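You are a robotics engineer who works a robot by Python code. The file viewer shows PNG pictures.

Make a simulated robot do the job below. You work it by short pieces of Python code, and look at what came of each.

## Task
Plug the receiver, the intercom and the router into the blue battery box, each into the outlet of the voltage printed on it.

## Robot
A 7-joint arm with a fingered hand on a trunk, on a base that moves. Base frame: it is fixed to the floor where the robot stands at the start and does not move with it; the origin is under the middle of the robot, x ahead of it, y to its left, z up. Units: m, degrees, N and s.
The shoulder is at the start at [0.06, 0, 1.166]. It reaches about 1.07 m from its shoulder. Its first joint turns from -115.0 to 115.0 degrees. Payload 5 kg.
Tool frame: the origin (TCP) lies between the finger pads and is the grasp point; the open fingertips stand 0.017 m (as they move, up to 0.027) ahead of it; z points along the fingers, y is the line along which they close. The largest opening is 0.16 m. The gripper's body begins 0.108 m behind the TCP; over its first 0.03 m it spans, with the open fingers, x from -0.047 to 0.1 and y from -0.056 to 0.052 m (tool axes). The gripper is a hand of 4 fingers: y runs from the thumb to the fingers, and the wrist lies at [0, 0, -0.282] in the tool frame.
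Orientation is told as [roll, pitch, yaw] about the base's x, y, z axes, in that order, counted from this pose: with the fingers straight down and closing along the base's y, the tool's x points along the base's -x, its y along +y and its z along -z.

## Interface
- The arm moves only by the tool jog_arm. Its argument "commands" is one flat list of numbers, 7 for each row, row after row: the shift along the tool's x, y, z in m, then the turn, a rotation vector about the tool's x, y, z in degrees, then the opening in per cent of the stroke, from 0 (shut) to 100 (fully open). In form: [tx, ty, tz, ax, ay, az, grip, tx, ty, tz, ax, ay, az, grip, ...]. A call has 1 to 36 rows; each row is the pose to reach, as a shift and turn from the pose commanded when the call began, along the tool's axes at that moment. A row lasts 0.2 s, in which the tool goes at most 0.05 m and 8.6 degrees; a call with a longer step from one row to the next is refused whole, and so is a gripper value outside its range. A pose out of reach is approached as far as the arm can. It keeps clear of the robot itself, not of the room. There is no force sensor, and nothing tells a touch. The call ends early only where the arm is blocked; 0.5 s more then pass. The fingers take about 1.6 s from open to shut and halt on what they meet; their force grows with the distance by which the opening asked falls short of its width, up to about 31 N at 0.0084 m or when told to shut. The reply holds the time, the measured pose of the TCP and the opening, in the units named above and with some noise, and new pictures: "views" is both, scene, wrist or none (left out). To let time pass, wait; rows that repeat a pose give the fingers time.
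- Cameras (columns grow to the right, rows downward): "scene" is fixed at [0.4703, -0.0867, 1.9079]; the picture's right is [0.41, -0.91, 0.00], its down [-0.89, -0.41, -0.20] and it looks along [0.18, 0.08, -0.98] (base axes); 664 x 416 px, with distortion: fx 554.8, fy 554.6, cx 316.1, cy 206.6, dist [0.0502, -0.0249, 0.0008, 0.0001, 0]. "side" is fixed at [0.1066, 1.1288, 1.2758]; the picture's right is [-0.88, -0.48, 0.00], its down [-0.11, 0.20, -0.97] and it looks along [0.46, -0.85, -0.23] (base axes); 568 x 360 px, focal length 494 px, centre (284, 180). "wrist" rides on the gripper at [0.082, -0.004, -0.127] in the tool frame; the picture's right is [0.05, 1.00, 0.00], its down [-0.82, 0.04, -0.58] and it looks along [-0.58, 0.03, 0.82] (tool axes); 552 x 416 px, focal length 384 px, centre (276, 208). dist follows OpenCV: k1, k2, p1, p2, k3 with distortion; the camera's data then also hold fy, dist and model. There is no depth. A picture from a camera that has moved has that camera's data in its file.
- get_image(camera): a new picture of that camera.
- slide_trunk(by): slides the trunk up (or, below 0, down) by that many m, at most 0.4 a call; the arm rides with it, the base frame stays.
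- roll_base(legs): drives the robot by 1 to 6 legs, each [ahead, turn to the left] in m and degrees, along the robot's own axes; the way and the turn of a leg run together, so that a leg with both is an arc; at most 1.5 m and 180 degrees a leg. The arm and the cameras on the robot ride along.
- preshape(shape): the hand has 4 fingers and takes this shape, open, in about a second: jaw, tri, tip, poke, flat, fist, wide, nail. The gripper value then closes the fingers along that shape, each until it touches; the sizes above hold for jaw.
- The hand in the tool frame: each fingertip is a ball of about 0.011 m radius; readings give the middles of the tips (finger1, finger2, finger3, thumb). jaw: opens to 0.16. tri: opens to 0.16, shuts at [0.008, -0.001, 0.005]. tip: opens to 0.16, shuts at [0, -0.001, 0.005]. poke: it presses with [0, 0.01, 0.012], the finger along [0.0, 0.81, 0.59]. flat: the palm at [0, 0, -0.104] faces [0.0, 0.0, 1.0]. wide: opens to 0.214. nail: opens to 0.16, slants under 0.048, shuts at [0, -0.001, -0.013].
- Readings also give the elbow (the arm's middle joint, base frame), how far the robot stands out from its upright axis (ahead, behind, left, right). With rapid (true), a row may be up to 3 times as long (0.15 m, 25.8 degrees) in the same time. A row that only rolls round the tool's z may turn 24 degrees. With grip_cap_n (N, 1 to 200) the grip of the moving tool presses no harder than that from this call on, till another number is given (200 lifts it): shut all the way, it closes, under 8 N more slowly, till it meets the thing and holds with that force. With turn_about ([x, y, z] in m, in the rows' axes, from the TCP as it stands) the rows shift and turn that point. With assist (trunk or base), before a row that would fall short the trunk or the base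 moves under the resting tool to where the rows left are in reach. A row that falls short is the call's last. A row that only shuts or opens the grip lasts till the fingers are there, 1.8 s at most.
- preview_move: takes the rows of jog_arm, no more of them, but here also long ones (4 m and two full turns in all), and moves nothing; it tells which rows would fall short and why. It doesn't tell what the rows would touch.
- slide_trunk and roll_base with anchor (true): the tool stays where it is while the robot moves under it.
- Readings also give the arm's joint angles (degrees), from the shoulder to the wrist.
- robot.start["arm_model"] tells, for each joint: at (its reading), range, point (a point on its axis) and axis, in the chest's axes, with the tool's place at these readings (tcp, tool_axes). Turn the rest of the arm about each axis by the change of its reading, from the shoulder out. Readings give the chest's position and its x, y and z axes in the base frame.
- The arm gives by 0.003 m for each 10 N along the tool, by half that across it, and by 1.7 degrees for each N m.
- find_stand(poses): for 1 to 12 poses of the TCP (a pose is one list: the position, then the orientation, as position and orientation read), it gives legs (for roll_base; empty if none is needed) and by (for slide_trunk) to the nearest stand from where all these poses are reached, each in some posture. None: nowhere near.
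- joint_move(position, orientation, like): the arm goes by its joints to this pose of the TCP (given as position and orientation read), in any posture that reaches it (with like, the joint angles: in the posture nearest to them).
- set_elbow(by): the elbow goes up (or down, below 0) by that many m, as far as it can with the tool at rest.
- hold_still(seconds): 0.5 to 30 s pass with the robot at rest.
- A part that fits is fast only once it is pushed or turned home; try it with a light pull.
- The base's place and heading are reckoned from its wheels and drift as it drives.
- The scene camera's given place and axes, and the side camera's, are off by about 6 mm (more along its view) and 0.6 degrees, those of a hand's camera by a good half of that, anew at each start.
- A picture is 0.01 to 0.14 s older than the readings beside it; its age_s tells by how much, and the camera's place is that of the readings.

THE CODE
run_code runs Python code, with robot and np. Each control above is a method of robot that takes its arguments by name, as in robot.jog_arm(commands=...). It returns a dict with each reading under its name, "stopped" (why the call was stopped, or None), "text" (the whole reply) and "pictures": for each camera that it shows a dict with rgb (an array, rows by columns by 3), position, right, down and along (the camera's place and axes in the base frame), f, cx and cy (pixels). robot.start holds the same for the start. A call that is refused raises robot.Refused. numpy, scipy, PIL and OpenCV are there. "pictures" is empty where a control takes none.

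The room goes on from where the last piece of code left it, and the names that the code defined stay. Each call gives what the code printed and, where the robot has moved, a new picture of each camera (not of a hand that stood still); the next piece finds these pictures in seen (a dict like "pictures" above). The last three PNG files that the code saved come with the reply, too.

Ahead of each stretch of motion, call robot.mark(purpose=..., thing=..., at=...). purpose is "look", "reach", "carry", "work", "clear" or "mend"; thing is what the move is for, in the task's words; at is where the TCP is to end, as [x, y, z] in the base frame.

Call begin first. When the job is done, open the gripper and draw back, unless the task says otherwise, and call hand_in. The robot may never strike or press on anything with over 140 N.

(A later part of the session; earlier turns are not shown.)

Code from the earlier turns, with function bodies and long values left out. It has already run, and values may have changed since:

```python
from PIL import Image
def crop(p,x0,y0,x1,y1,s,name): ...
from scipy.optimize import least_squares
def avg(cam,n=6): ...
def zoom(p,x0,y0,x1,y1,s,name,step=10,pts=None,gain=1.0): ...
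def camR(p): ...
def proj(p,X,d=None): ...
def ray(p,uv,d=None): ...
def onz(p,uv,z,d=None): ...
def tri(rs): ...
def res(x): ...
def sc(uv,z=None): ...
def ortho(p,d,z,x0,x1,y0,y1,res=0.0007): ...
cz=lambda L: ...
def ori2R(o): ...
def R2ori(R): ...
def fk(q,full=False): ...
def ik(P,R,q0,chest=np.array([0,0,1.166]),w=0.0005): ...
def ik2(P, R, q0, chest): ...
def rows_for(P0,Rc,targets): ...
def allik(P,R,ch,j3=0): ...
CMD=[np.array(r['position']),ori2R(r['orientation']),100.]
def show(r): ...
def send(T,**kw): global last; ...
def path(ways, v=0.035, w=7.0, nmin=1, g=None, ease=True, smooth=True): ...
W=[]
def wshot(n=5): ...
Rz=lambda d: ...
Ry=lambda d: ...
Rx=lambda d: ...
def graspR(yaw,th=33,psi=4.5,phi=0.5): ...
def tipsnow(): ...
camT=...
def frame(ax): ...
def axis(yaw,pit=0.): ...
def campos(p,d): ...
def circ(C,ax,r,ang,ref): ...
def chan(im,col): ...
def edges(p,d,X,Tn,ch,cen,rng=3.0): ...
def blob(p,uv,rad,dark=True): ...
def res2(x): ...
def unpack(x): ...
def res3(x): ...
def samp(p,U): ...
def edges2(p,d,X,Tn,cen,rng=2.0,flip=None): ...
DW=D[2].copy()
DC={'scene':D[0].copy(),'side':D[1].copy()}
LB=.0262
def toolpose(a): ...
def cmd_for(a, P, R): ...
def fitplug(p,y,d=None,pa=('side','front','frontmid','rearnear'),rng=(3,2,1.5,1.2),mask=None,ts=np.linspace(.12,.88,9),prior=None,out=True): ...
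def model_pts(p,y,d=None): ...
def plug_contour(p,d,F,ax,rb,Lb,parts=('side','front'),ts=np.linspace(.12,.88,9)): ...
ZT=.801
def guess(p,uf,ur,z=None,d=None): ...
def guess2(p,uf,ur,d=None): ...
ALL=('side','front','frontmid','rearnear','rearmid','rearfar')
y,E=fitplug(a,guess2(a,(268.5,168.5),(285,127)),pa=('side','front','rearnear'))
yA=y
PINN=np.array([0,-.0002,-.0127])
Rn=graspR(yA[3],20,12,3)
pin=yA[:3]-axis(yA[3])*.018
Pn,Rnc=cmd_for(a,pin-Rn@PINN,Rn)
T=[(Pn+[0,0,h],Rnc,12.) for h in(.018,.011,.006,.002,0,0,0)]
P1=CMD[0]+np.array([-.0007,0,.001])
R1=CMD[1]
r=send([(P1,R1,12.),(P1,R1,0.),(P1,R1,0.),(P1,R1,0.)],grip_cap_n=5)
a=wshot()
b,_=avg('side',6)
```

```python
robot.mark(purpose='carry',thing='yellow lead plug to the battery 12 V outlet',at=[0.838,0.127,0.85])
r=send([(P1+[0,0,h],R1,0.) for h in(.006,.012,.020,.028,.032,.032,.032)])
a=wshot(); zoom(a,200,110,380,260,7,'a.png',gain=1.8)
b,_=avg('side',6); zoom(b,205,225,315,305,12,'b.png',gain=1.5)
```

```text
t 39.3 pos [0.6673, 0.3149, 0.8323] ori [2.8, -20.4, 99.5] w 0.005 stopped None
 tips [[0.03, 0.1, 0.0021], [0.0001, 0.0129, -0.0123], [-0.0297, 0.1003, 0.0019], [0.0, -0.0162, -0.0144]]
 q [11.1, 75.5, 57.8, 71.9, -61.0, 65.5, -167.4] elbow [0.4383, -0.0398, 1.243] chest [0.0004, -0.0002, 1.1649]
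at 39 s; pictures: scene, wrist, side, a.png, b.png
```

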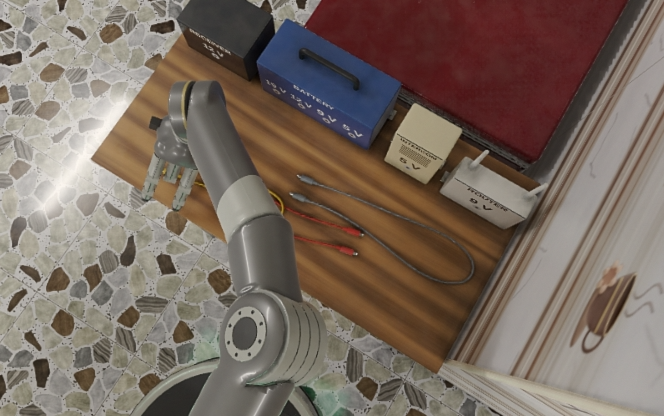

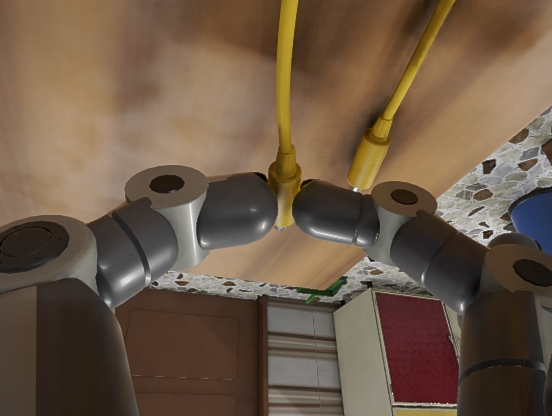

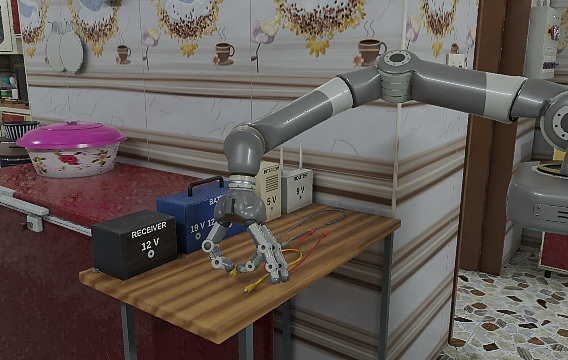

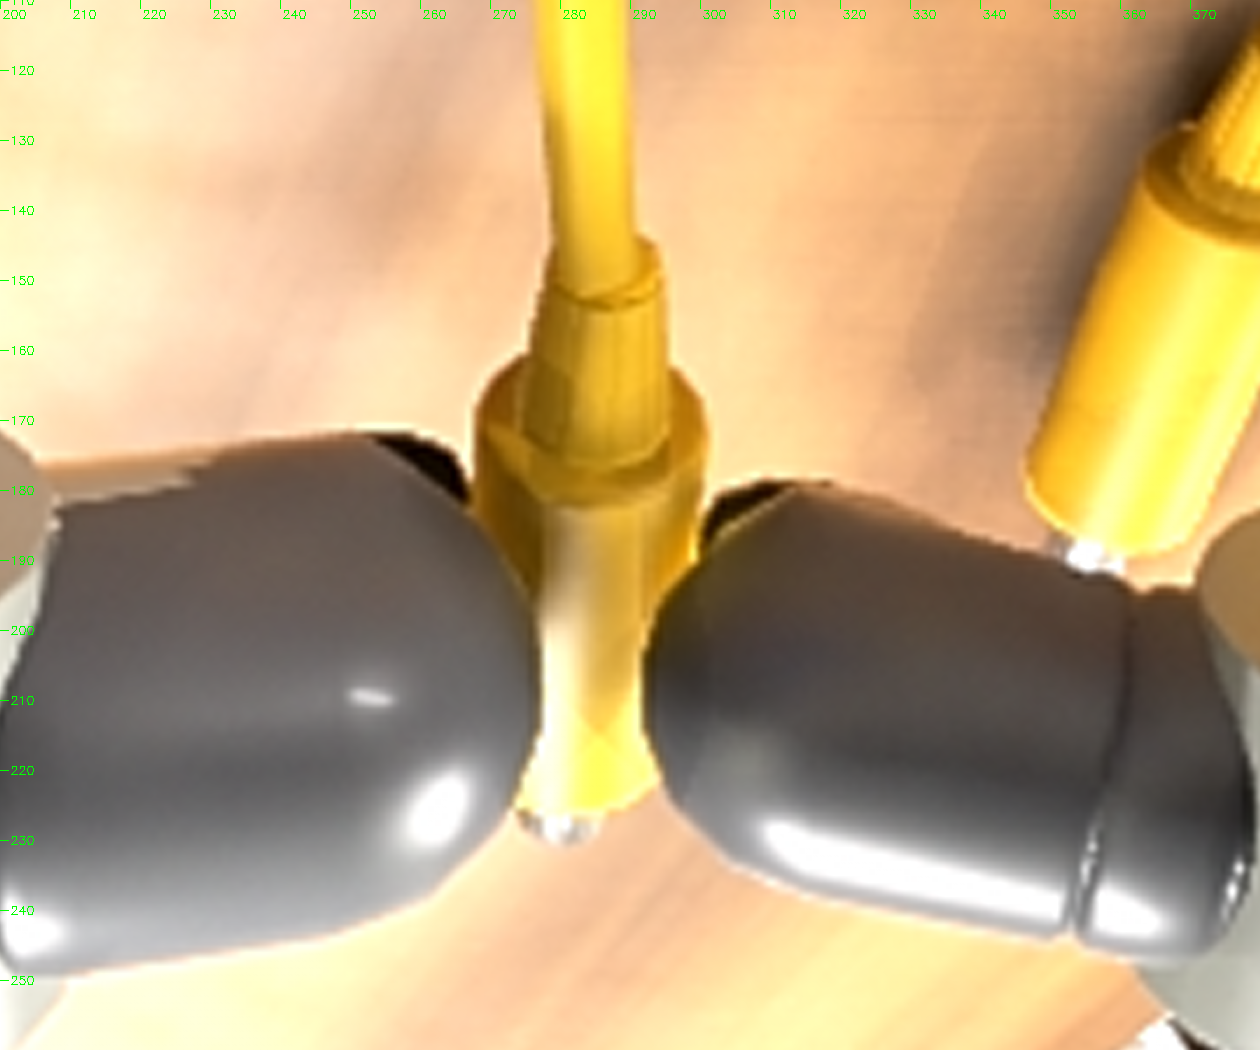

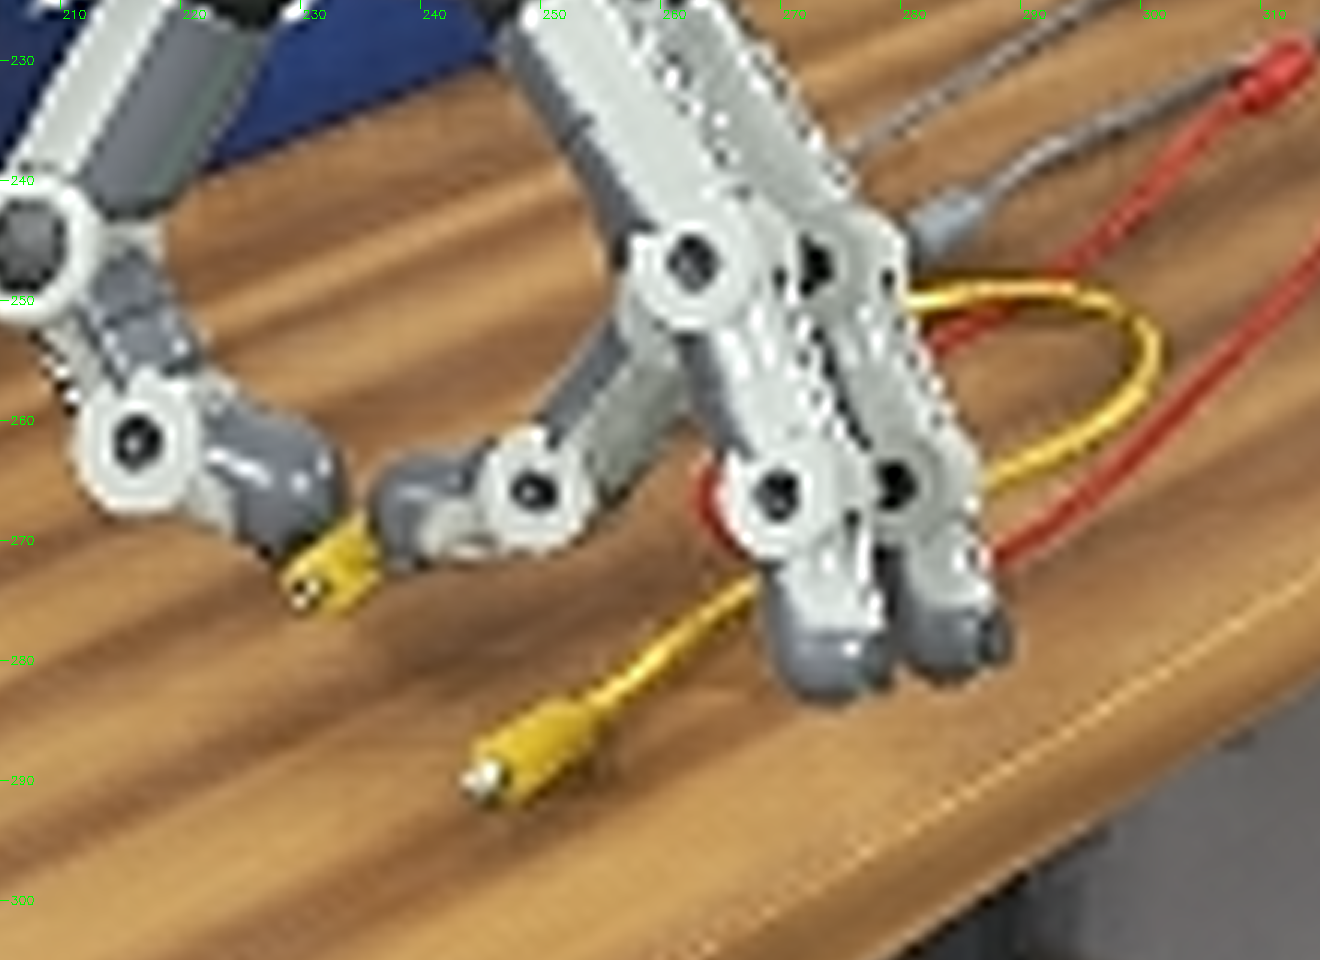

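```python
def intool(a,y):
    Pa,Ra=toolpose(a); F=Ra.T@(y[:3]-Pa); ax=Ra.T@axis(*y[3:])
    print('front in tool',F,'tilt',np.degrees(np.arctan2(ax[2],-ax[0])).round(1),'skew',np.degrees(np.arcsin(-ax[1])).round(1)); return F,ax
def init_inhand(a,uf,ur,dep=.15):
    c,v=ray(a,uf,DW); F=c+v*(dep+.008); c,v=ray(a,ur,DW); Rr=c+v*(dep-.012); v=F-Rr
    y=np.r_[F,np.degrees(np.arctan2(v[1],v[0])),np.degrees(np.arcsin(v[2]/np.linalg.norm(v)))]
    def f(y):
        F,ax=y[:3],axis(*y[3:]); return np.r_[(proj(a,np.array([F,F-ax*LB]),DW)-[uf,ur]).ravel(),(np.linalg.norm(F-ax*LB-c)-dep)/.0005]
    return least_squares(f,y,x_scale=[.001]*3+[1,1]).x
a=W[-1]
msk=lambda e: (e[1]<186 or (278<e[0]<292 and e[1]>215))
y,E=fitplug(a,init_inhand(a,(282,215),(284.5,171),.138),pa=ALL,mask=msk,ts=np.linspace(.72,.95,5)); F,ax=intool(a,y)
zoom(a,250,135,320,240,10,'a.png',pts=np.vstack([E]),gain=1.6,step=5)
t=a['tips']; print('finger3 ahead of front',(t[2]-F)@ax+.011,'balls',(t[1]-F)@ax,(t[3]-F)@ax)
up=np.cross(ax,[0,1,0]); print('balls above axis',(t[1]-F)@up,(t[3]-F)@up)
```

```text
plug [  0.6646   0.3293   0.8345 100.2491   4.9461] rms px 0.47 sd [0.0003 0.0004 0.0004 0.6591 0.3917]
front in tool [-0.0146 -0.0011  0.0022] tilt 15.5 skew 0.3
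finger3 ahead of front 0.024970591632518878 balls -0.018153693795858263 -0.018490011876371587
balls above axis 0.010045391067083232 0.01209533082015648
at 39 s; pictures: a.png
```

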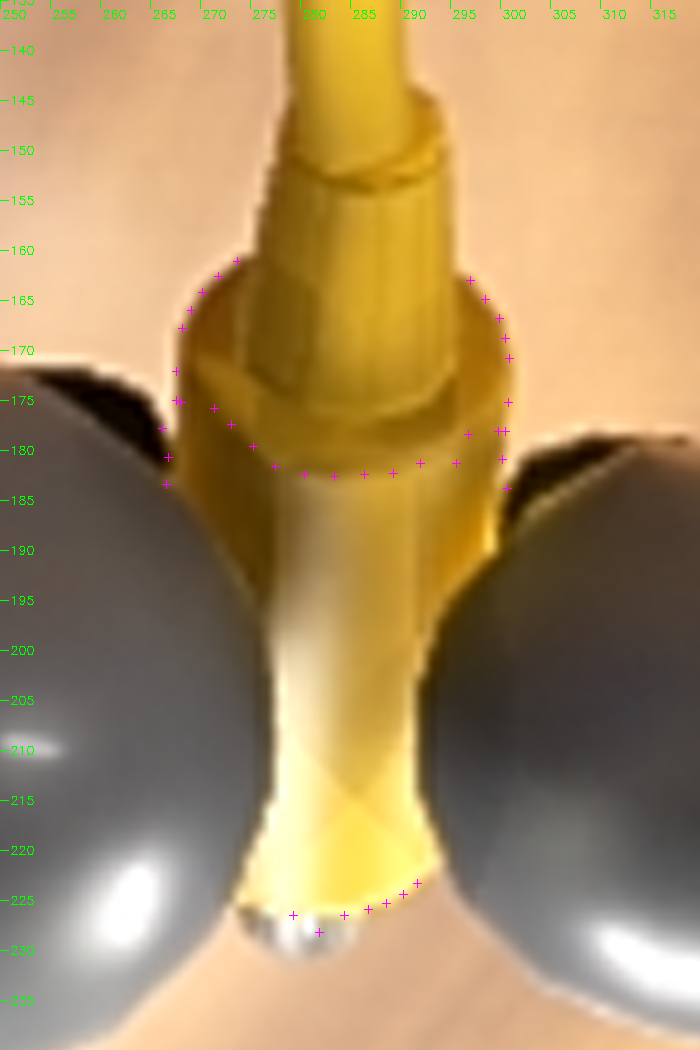

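```python
r=send([(CMD[0],CMD[1],0.)]*6,grip_cap_n=2)
a=wshot(); o1=zoom(W[-2],240,135,330,240,7,'a.png',gain=1.8); o2=zoom(a,240,135,330,240,7,'a.png',gain=1.8); Image.fromarray(np.hstack([o1,o2])).save('a.png')
```

```text
t 40.7 pos [0.6673, 0.3151, 0.8322] ori [2.8, -20.4, 99.5] w 0.004 stopped None
 tips [[0.0299, 0.114, -0.0072], [-0.0001, 0.0104, -0.012], [-0.0295, 0.1147, -0.0072], [-0.0002, -0.0168, -0.0131]]
 q [11.1, 75.5, 57.8, 71.8, -61.0, 65.5, -167.4] elbow [0.4383, -0.0398, 1.243] chest [0.0003, -0.0002, 1.1649]
at 41 s; pictures: scene, wrist, side, a.png
```

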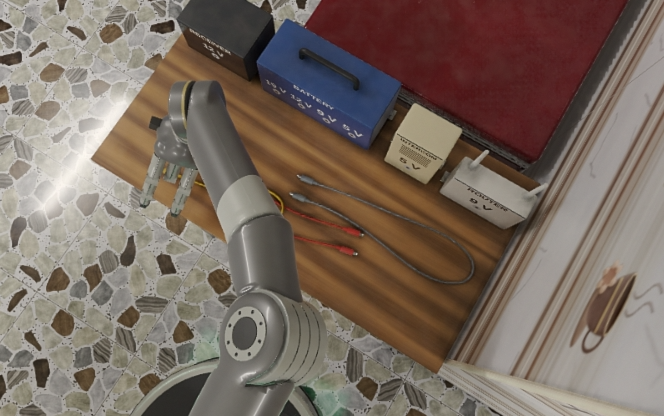

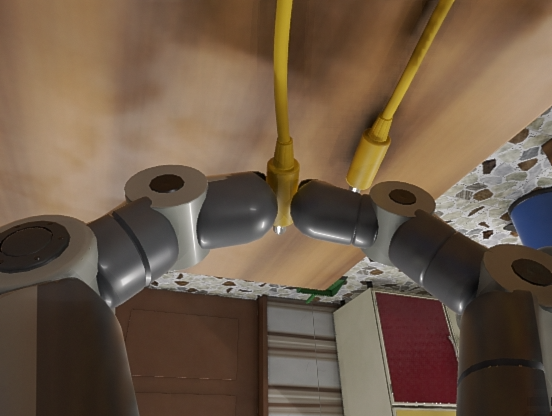

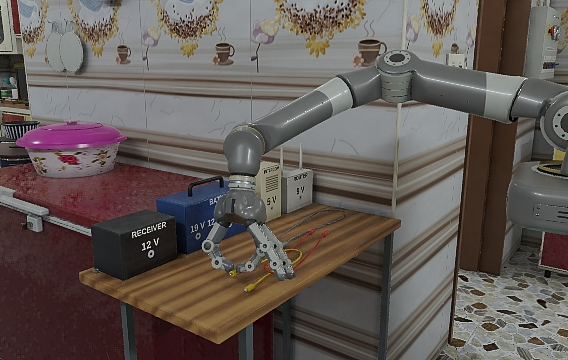

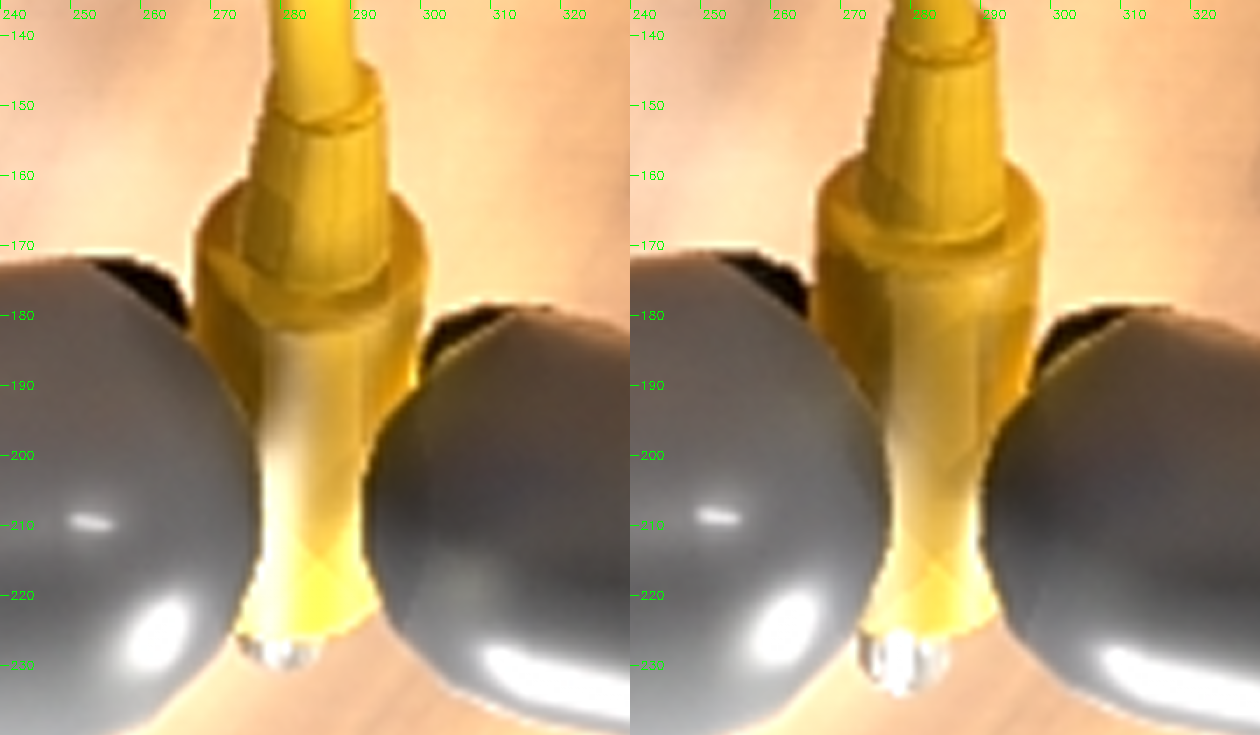

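```python
robot.mark(purpose='mend',thing='yellow lead plug: grip it anew at its rear end',at=[0.685,0.30,0.805])
a=W[-1]; NAIL=np.array([0,-.0005,.001])
Rd=graspR(88,17,0,5.5); pt=np.array([.684,.312,.8075])
Pd,Rdc=cmd_for(a,pt-Rd@NAIL,Rd)
T=path([(Pd+[0,0,.012],Rdc)],v=.01,w=3)+[(Pd+[0,0,h],Rdc,0.) for h in(.006,.001,-.001)]+[(Pd+[0,0,-.001],Rdc,13.)]
Rn=graspR(88,42,0,6.5); Ph,Rhc=cmd_for(a,pt+[0,-.012,.024]-Rn@NAIL,Rn)
r=send(T)
r=send([(Pd+[0,0,.006],Rdc,13.)]+path([(Ph,Rhc)],v=.01,w=5)[1:]+[(Ph,Rhc,13.)]*2)
a=wshot(); zoom(a,180,60,400,260,6,'a.png',gain=1.4)
```

```text
t 44.0 pos [0.6842, 0.3127, 0.8078] ori [5.8, -16.9, 86.0] w 0.0206 stopped None
 tips [[0.0302, 0.1218, -0.0125], [-0.0001, 0.0204, -0.012], [-0.0295, 0.1203, -0.0112], [-0.0006, -0.0236, -0.013]]
 q [7.6, 76.6, 53.8, 67.6, -60.4, 64.4, -155.1] elbow [0.4417, -0.0182, 1.2346] chest [0.0003, -0.0002, 1.1649]
t 45.9 pos [0.6856, 0.2993, 0.8316] ori [9.2, -41.8, 81.9] w 0.0202 stopped None
 tips [[0.0302, 0.1218, -0.0125], [-0.0001, 0.0204, -0.012], [-0.0298, 0.1248, -0.0152], [0.0, -0.0232, -0.014]]
 q [25.6, 86.2, 67.0, 75.5, -50.4, 54.4, -167.4] elbow [0.4241, -0.1348, 1.1765] chest [0.0005, -0.0003, 1.1649]
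at 46 s; pictures: scene, wrist, side, a.png
```

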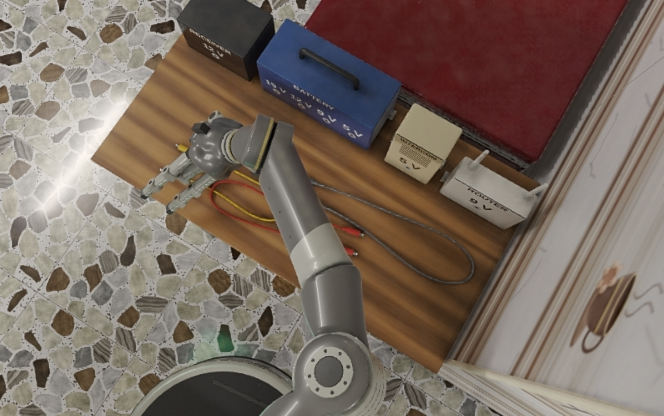

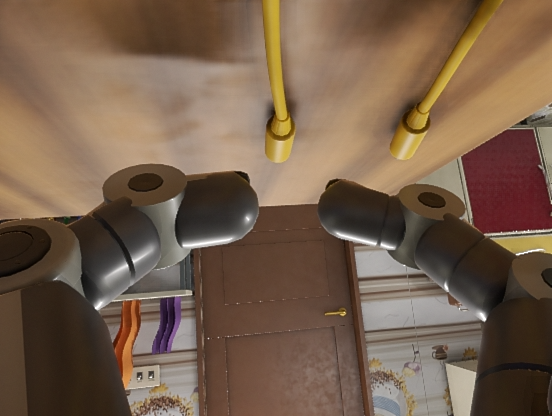

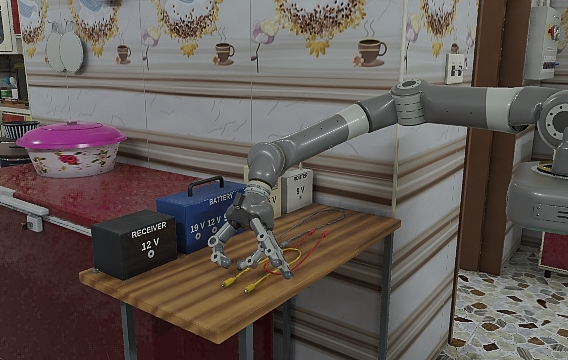

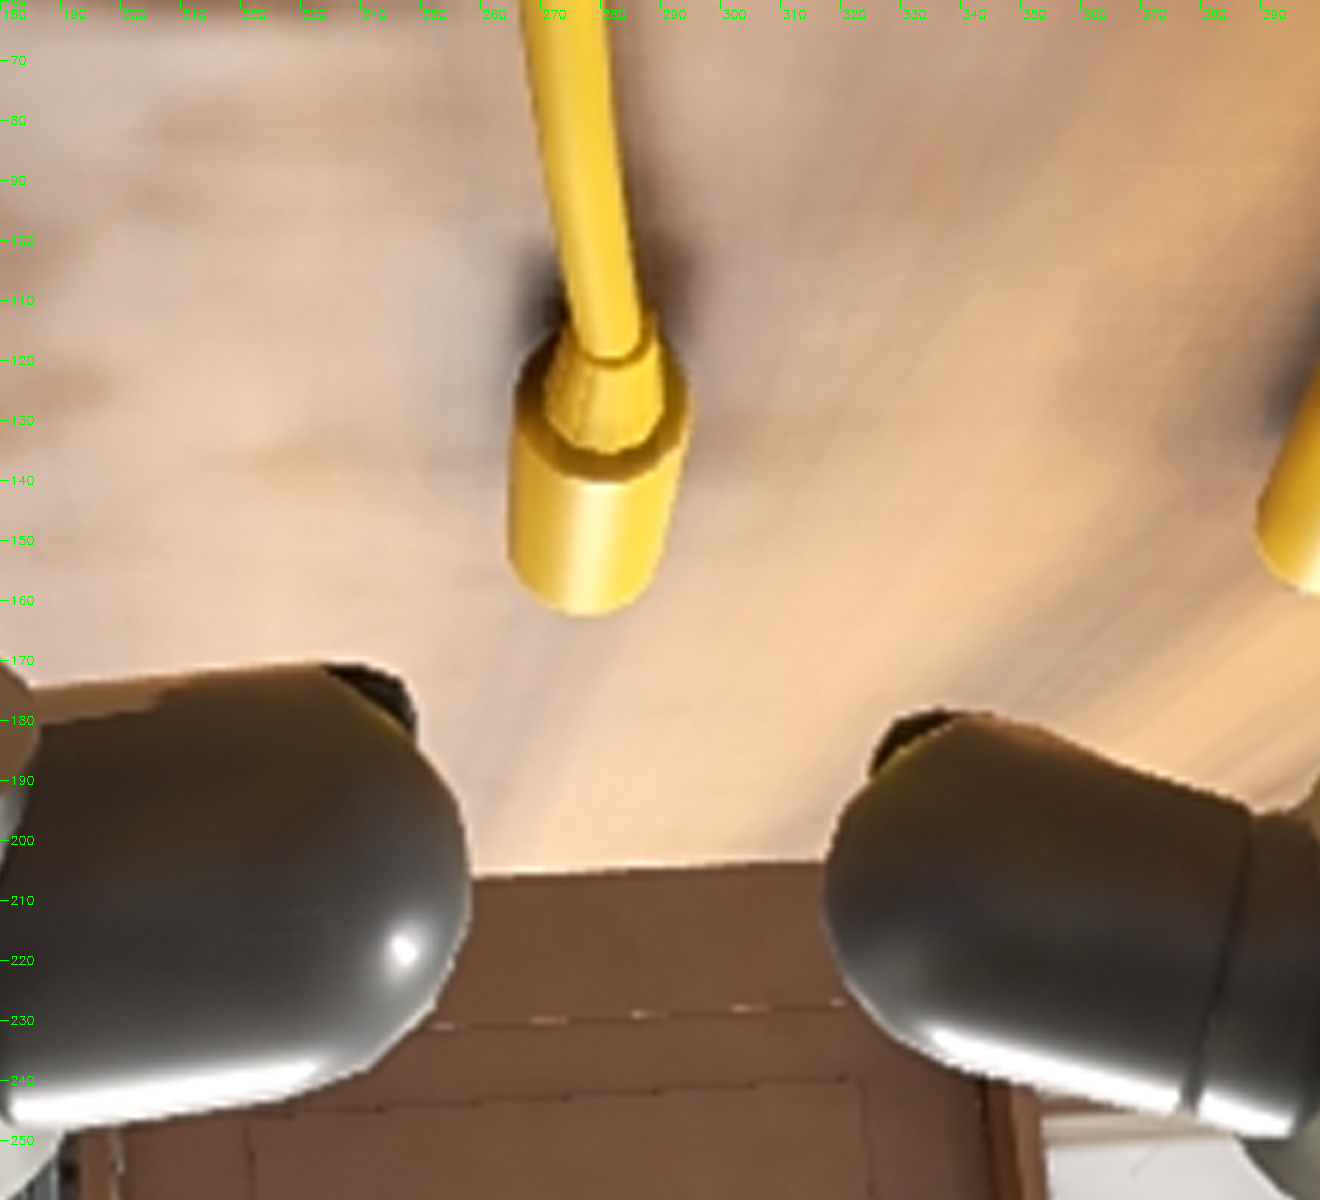

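```python
RR=.00592
def plug_contour(p,d,F,ax,rb,Lb,parts=('side','front'),ts=np.linspace(.12,.88,9)):
    c=campos(p,d); v=c-F; h=np.linalg.norm(v-ax*(v@ax)); a0=np.arccos(min(rb/h,.99))
    pts=[];tan=[]
    if 'side' in parts:
        for sg in(1,-1):
            for t in ts:
                pts.append(circ(F-ax*Lb*t,ax,rb,np.array([sg*a0]),v)[0]); tan.append(-sg*ax)
    def arc(C,r,angs):
        angs=np.radians(angs); X=circ(C,ax,r,angs,v); pts.extend(X); tan.extend(circ(C,ax,r,angs+.01,v)-X)
    if 'front' in parts: arc(F,RR,[-62,-54,-46,-38,38,46,54,62])
    if 'frontmid' in parts: arc(F,RR,[-30,-20,-10,0,10,20,30])
    if 'rearnear' in parts: arc(F-ax*Lb,RR,[-62,-52,-42,42,52,62])
    if 'rearmid' in parts: arc(F-ax*Lb,RR,[-30,-20,-10,0,10,20,30])
    if 'rearfar' in parts: arc(F-ax*Lb,RR,[-135,-125,-115,-105,-95,95,105,115,125,135])
    return np.array(pts),np.array(tan)
a=W[-1]
y,E=fitplug(a,guess2(a,(277.5,149.5),(280.5,126.5)),pa=ALL); yA=y
fitplug(a,y,pa=('side','front','frontmid','rearnear'))
NC=np.array([-.003,-.0003,0.])
def nail_target(a,y,th=42,phi=6.5,d=.022,press=.002):
    R=graspR(y[3],th,0,phi); pt=y[:3]-axis(y[3])*d; pt[2]=ZT+.0062-press
    return cmd_for(a,pt-R@NC,R)
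Pn,Rnc=nail_target(a,y); print(Pn,CMD[0],R2ori(Rnc))
T=[(Pn+[0,0,h],Rnc,13.) for h in(.019,.012,.006,.002,0,0,0)]
r=send(T)
a=wshot(); print(toolpose(a)[0]+toolpose(a)[1]@NC,R2ori(toolpose(a)[1])); zoom(a,200,130,380,260,7,'a.png',gain=1.6,pts=model_pts(a,yA))
b,_=avg('side',6); zoom(b,200,235,310,305,12,'b.png',gain=1.5)
```

```text
plug [ 0.6857  0.3286  0.8058 87.6332  0.2588] rms px 0.3 sd [0.0001 0.0007 0.0003 0.1734 0.2037]
plug [ 0.6858  0.3262  0.8066 87.8841  0.2061] rms px 0.34 sd [0.0001 0.0012 0.0004 0.2255 0.2978]
[0.6828 0.3046 0.8025] [0.6836 0.3006 0.8314] [  8.6247 -41.7147  81.856 ]
t 47.8 pos [0.6842, 0.3054, 0.8062] ori [8.1, -41.7, 82.3] w 0.0205 stopped None
 tips [[0.0301, 0.1249, -0.0161], [-0.0001, 0.0204, -0.012], [-0.0298, 0.1248, -0.0152], [0.0002, -0.022, -0.0141]]
 q [25.1, 89.0, 66.7, 75.0, -52.7, 52.0, -166.4] elbow [0.4242, -0.1317, 1.1555] chest [0.0, -0.0002, 1.1654]
[0.6842 0.3073 0.8079] [  7.9426 -41.7185  82.4661]
at 48 s; pictures: scene, wrist, side, a.png, b.png
```

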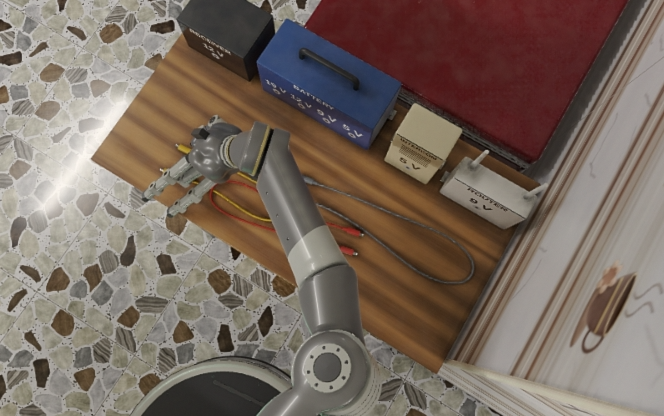

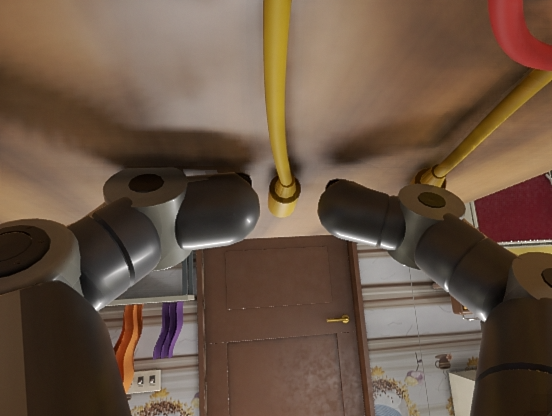

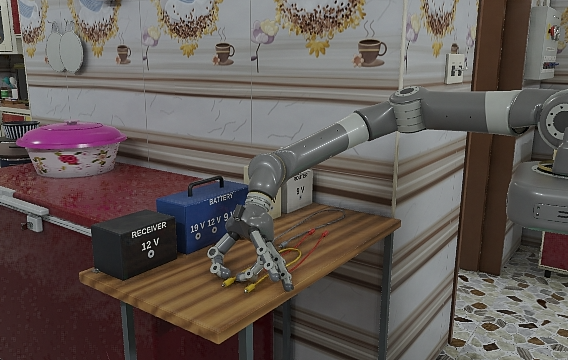

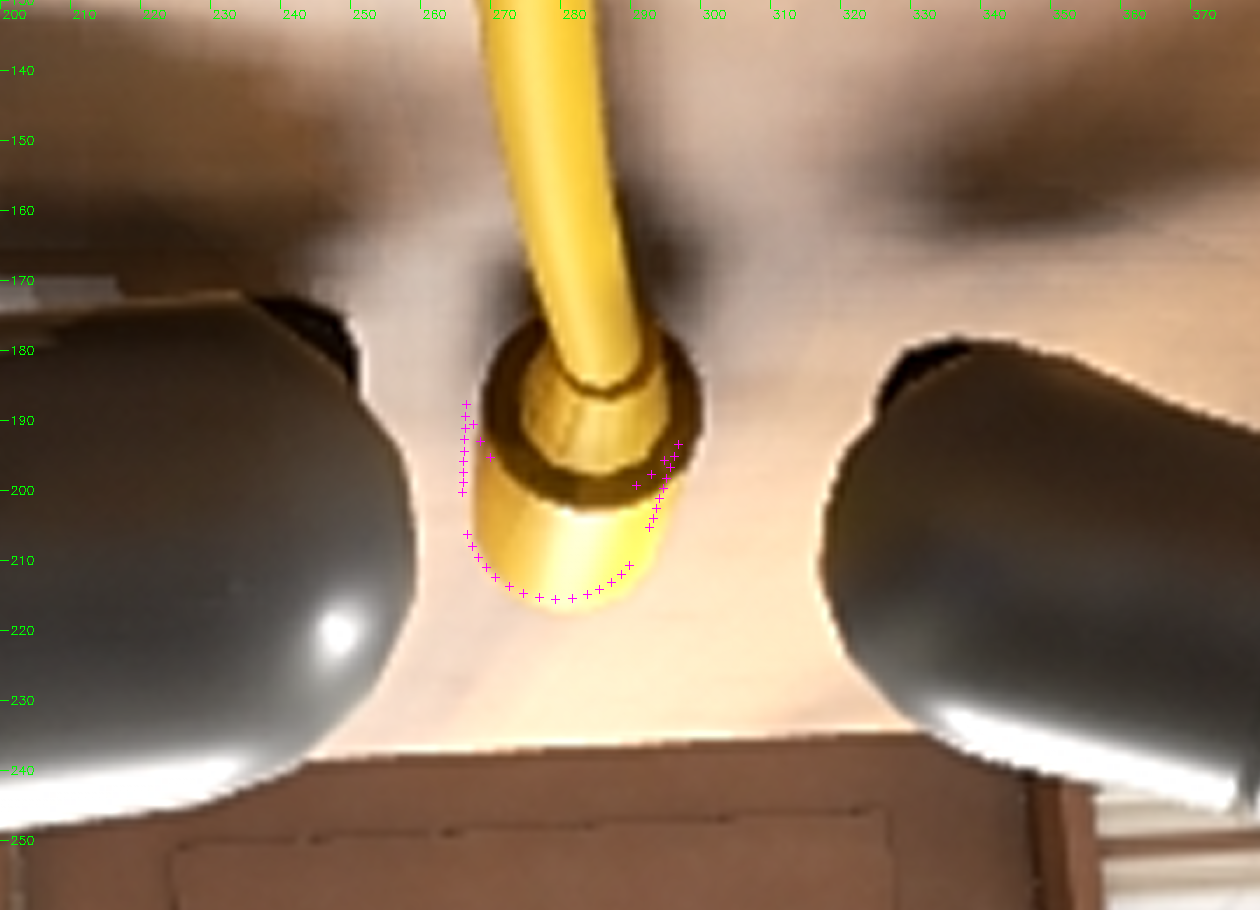

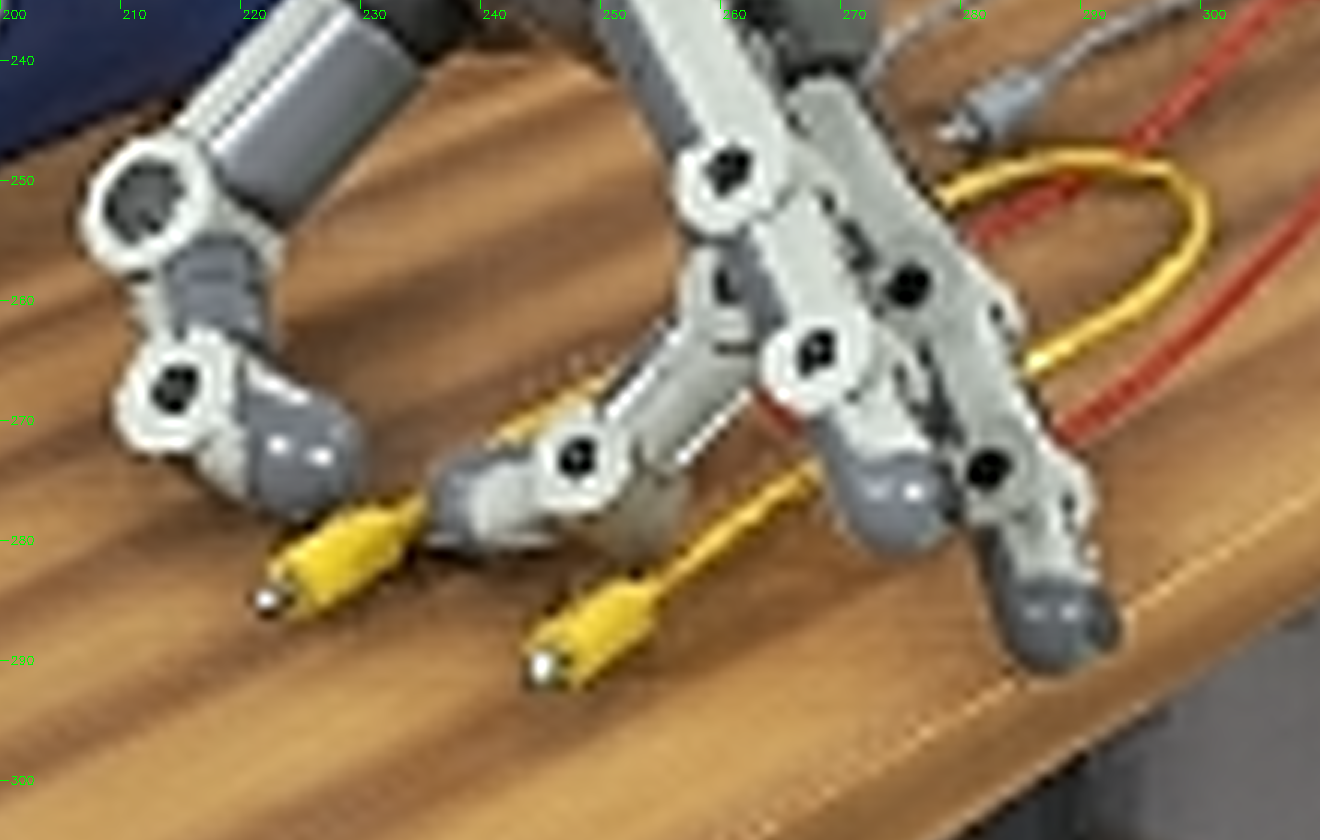

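```python
a=W[-1]
y,E=fitplug(a,yA,pa=ALL); F,ax=intool(a,y); print('nail contact behind front',(F-NC)@ax)
P1=CMD[0]+np.array([0,0,.0015]); R1=CMD[1]
r=send([(P1,R1,13.),(P1,R1,0.),(P1,R1,0.)],grip_cap_n=5)
a1=wshot(); o1=zoom(a1,240,145,330,250,7,'a.png',gain=1.8)
robot.mark(purpose='carry',thing='yellow lead plug to the battery 12 V outlet',at=[0.838,0.127,0.84])
r=send([(P1+[0,0,h],R1,0.) for h in(.006,.013,.021,.029,.036,.036,.036)])
a=wshot(); o2=zoom(a,240,145,330,250,7,'a.png',gain=1.8); Image.fromarray(np.hstack([o1,o2])).save('a.png')
b,_=avg('side',6); zoom(b,200,225,310,305,12,'b.png',gain=1.5)
```

```text
plug [ 0.6852  0.3286  0.8065 87.2556  0.2221] rms px 0.28 sd [0.0001 0.0006 0.0001 0.148  0.1651]
front in tool [-0.0179 -0.0006  0.0152] tilt 41.7 skew 0.5
nail contact behind front 0.02129931271124477
t 49.9 pos [0.6836, 0.3054, 0.8062] ori [9.1, -41.5, 81.4] w 0.0032 stopped None
 tips [[0.0305, 0.1202, -0.011], [0.0003, 0.0109, -0.0105], [-0.0302, 0.1103, -0.0031], [0.0, -0.0168, -0.0143]]
 q [25.0, 88.8, 66.7, 74.8, -52.5, 53.0, -166.3] elbow [0.4264, -0.1279, 1.1563] chest [0.0, -0.0003, 1.1654]
t 51.6 pos [0.6852, 0.3053, 0.8408] ori [8.3, -41.6, 82.0] w 0.0024 stopped None
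 tips [[0.0305, 0.1101, -0.0043], [0.0003, 0.0109, -0.0105], [-0.0298, 0.1115, -0.0032], [-0.0002, -0.0176, -0.0126]]
 q [25.9, 85.5, 67.8, 77.1, -51.9, 53.4, -164.8] elbow [0.4269, -0.1362, 1.1834] chest [0.0003, -0.0002, 1.1654]
at 52 s; pictures: scene, wrist, side, a.png, b.png
```

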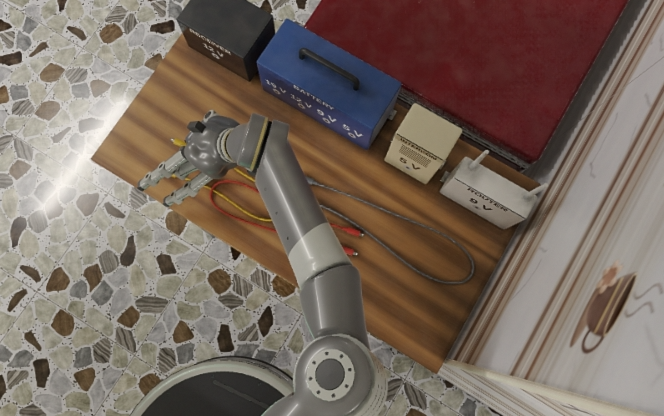

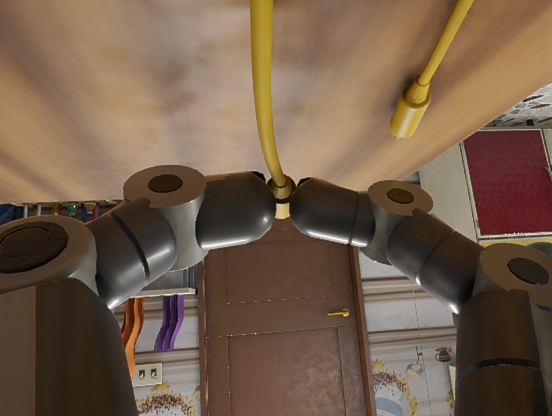

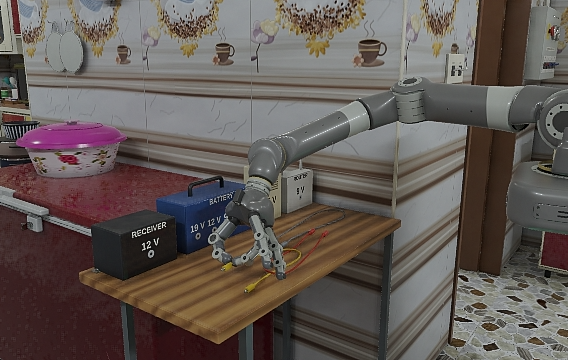

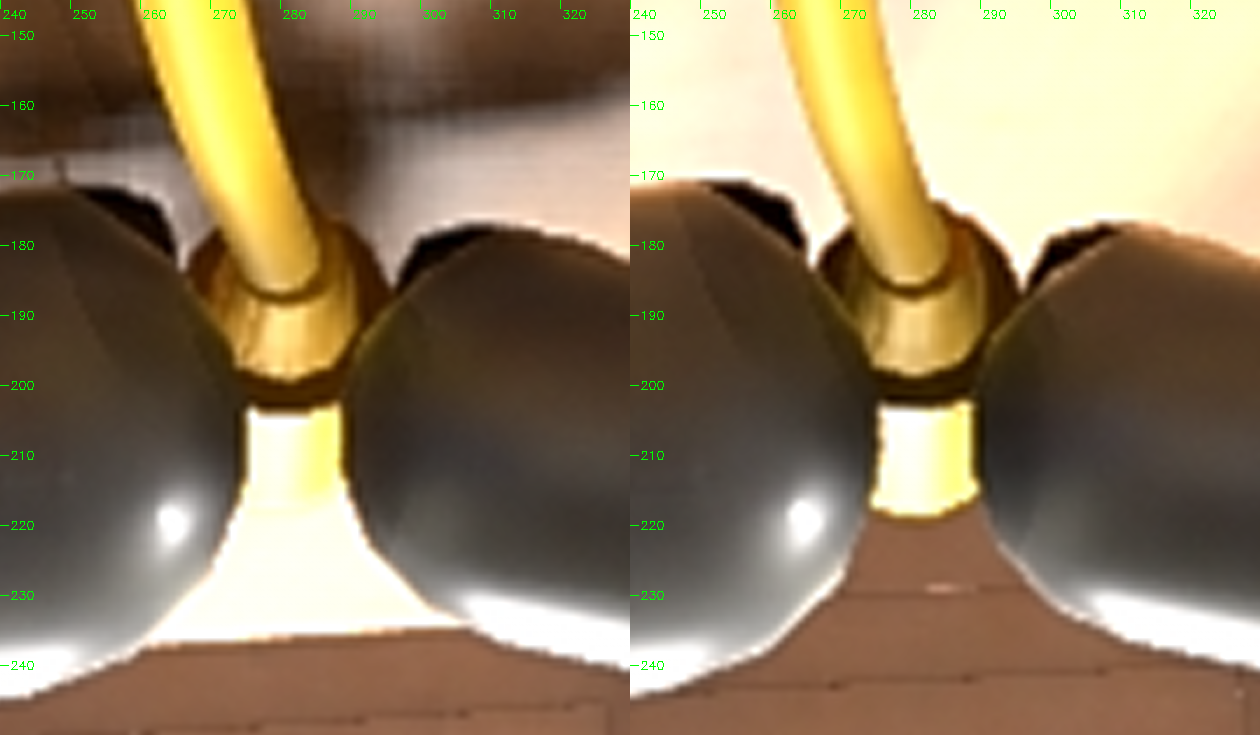

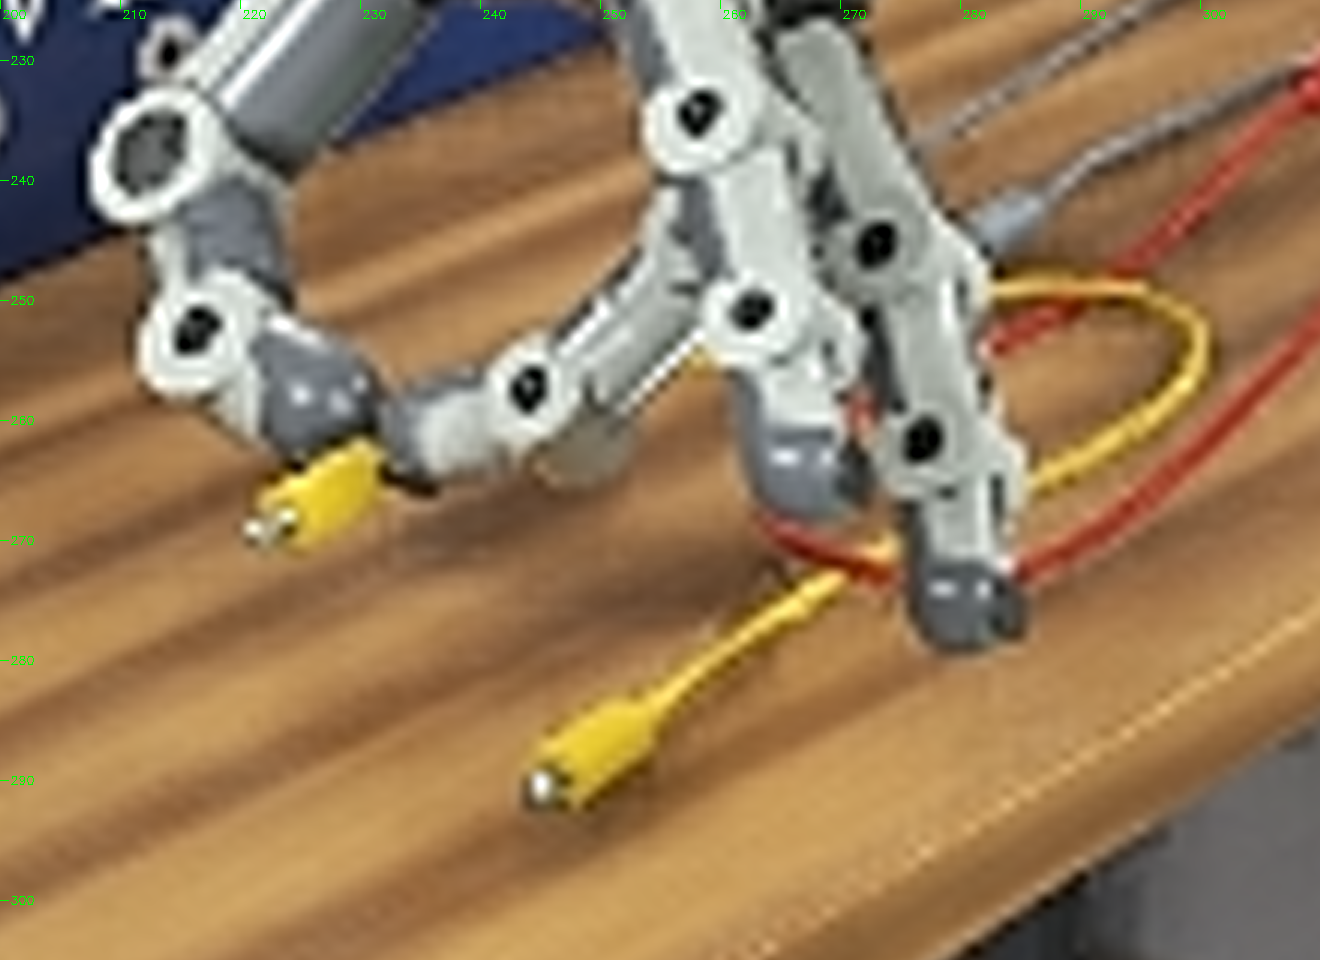

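```python
def gapmask(a):
    # circles of the two pads from the gap at row 208
    im=np.asarray(a['rgb'],float); row=im[205:211].mean(0); g=np.linalg.norm(row[2:]-row[:-2],axis=1)
    l=266+np.argmax(g[265:279])+0; r_=285+np.argmax(g[284:297])
    return l,r_
def fit_inhand(a,y,l,r_,rng=(2.5,1.5,1.2),show_=True):
    cl=np.array([l-35.,207.5]); cr=np.array([r_+29.3,208.5])
    ok=lambda U:(np.linalg.norm(U-cl,axis=1)>36.3)&(np.linalg.norm(U-cr,axis=1)>30.6)
    AF=np.arange(-60,61,5.); AR=np.r_[np.arange(-40,41,8.),np.arange(90,146,8.),-np.arange(90,146,8.)]
    def con(y):
        F,ax=y[:3],axis(*y[3:]); v=campos(a,DW)-F; X=[];Tn=[]
        for C,r,an in((F,RR,AF),(F-ax*LB,RR,AR)):
            an=np.radians(an); x=circ(C,ax,r,an,v); X.append(x); Tn.append(circ(C,ax,r,an+.01,v)-x)
        return np.vstack(X),np.vstack(Tn)
    y=np.array(y,float)
    for rg in rng:
        X,Tn=con(y); E,n,w=edges2(a,DW,X,Tn,y[:3]-axis(*y[3:])*LB*.6,rg); ww=np.clip(w/15,0,1)*ok(proj(a,X,DW))*ok(E)
        q=least_squares(lambda y:((proj(a,con(y)[0],DW)-E)*n).sum(1)/.3*ww,y,x_scale=[.001]*3+[1,1],loss='soft_l1'); y=q.x
    print('inhand',y,'rms',round(np.sqrt((q.fun**2).sum()/(ww>0).sum())*.3,2),(ww>0).sum(),'sd',np.sqrt(np.diag(np.linalg.pinv(q.jac.T@q.jac))))
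    return y,E[ww>0]
def y_from_tool(a,F,ax):
    Pa,Ra=toolpose(a); v=Ra@ax; return np.r_[Pa+Ra@F,np.degrees(np.arctan2(v[1],v[0])),np.degrees(np.arcsin(v[2]))]
a=W[-1]; l,r_=gapmask(a); print(l,r_)
y,E=fit_inhand(a,y_from_tool(a,F+[-.0005,0,-.0005],ax),l,r_); Fh,axh=intool(a,y)
zoom(a,250,160,315,235,14,'a.png',pts=E,gain=1.5,step=5)
t=a['tips']; print('finger3 ahead of front',(t[2]-Fh)@axh+.011,'nail behind front',(Fh-NC)@axh)
pp=np.array([y[:3]+axis(*y[3:])*k for k in(.009,0,-LB)])
zoom(b,210,250,245,280,24,'b.png',pts=proj(b,pp,DC['side']),gain=1.3,step=5)
c,_=avg('scene',6); zoom(c,160,125,205,165,18,'c.png',pts=proj(c,pp,DC['scene']),gain=1.3,step=5)
```

```text
276 289
inhand [ 0.6862  0.3313  0.8425 90.2526  1.4933] rms 0.12 26 sd [0.0001 0.0009 0.0002 0.3554 0.2252]
front in tool [-0.0199 -0.0006  0.0167] tilt 40.7 skew -2.8
finger3 ahead of front 0.01096410339369009 nail behind front 0.02368075659643165
at 52 s; pictures: a.png, b.png, c.png
```

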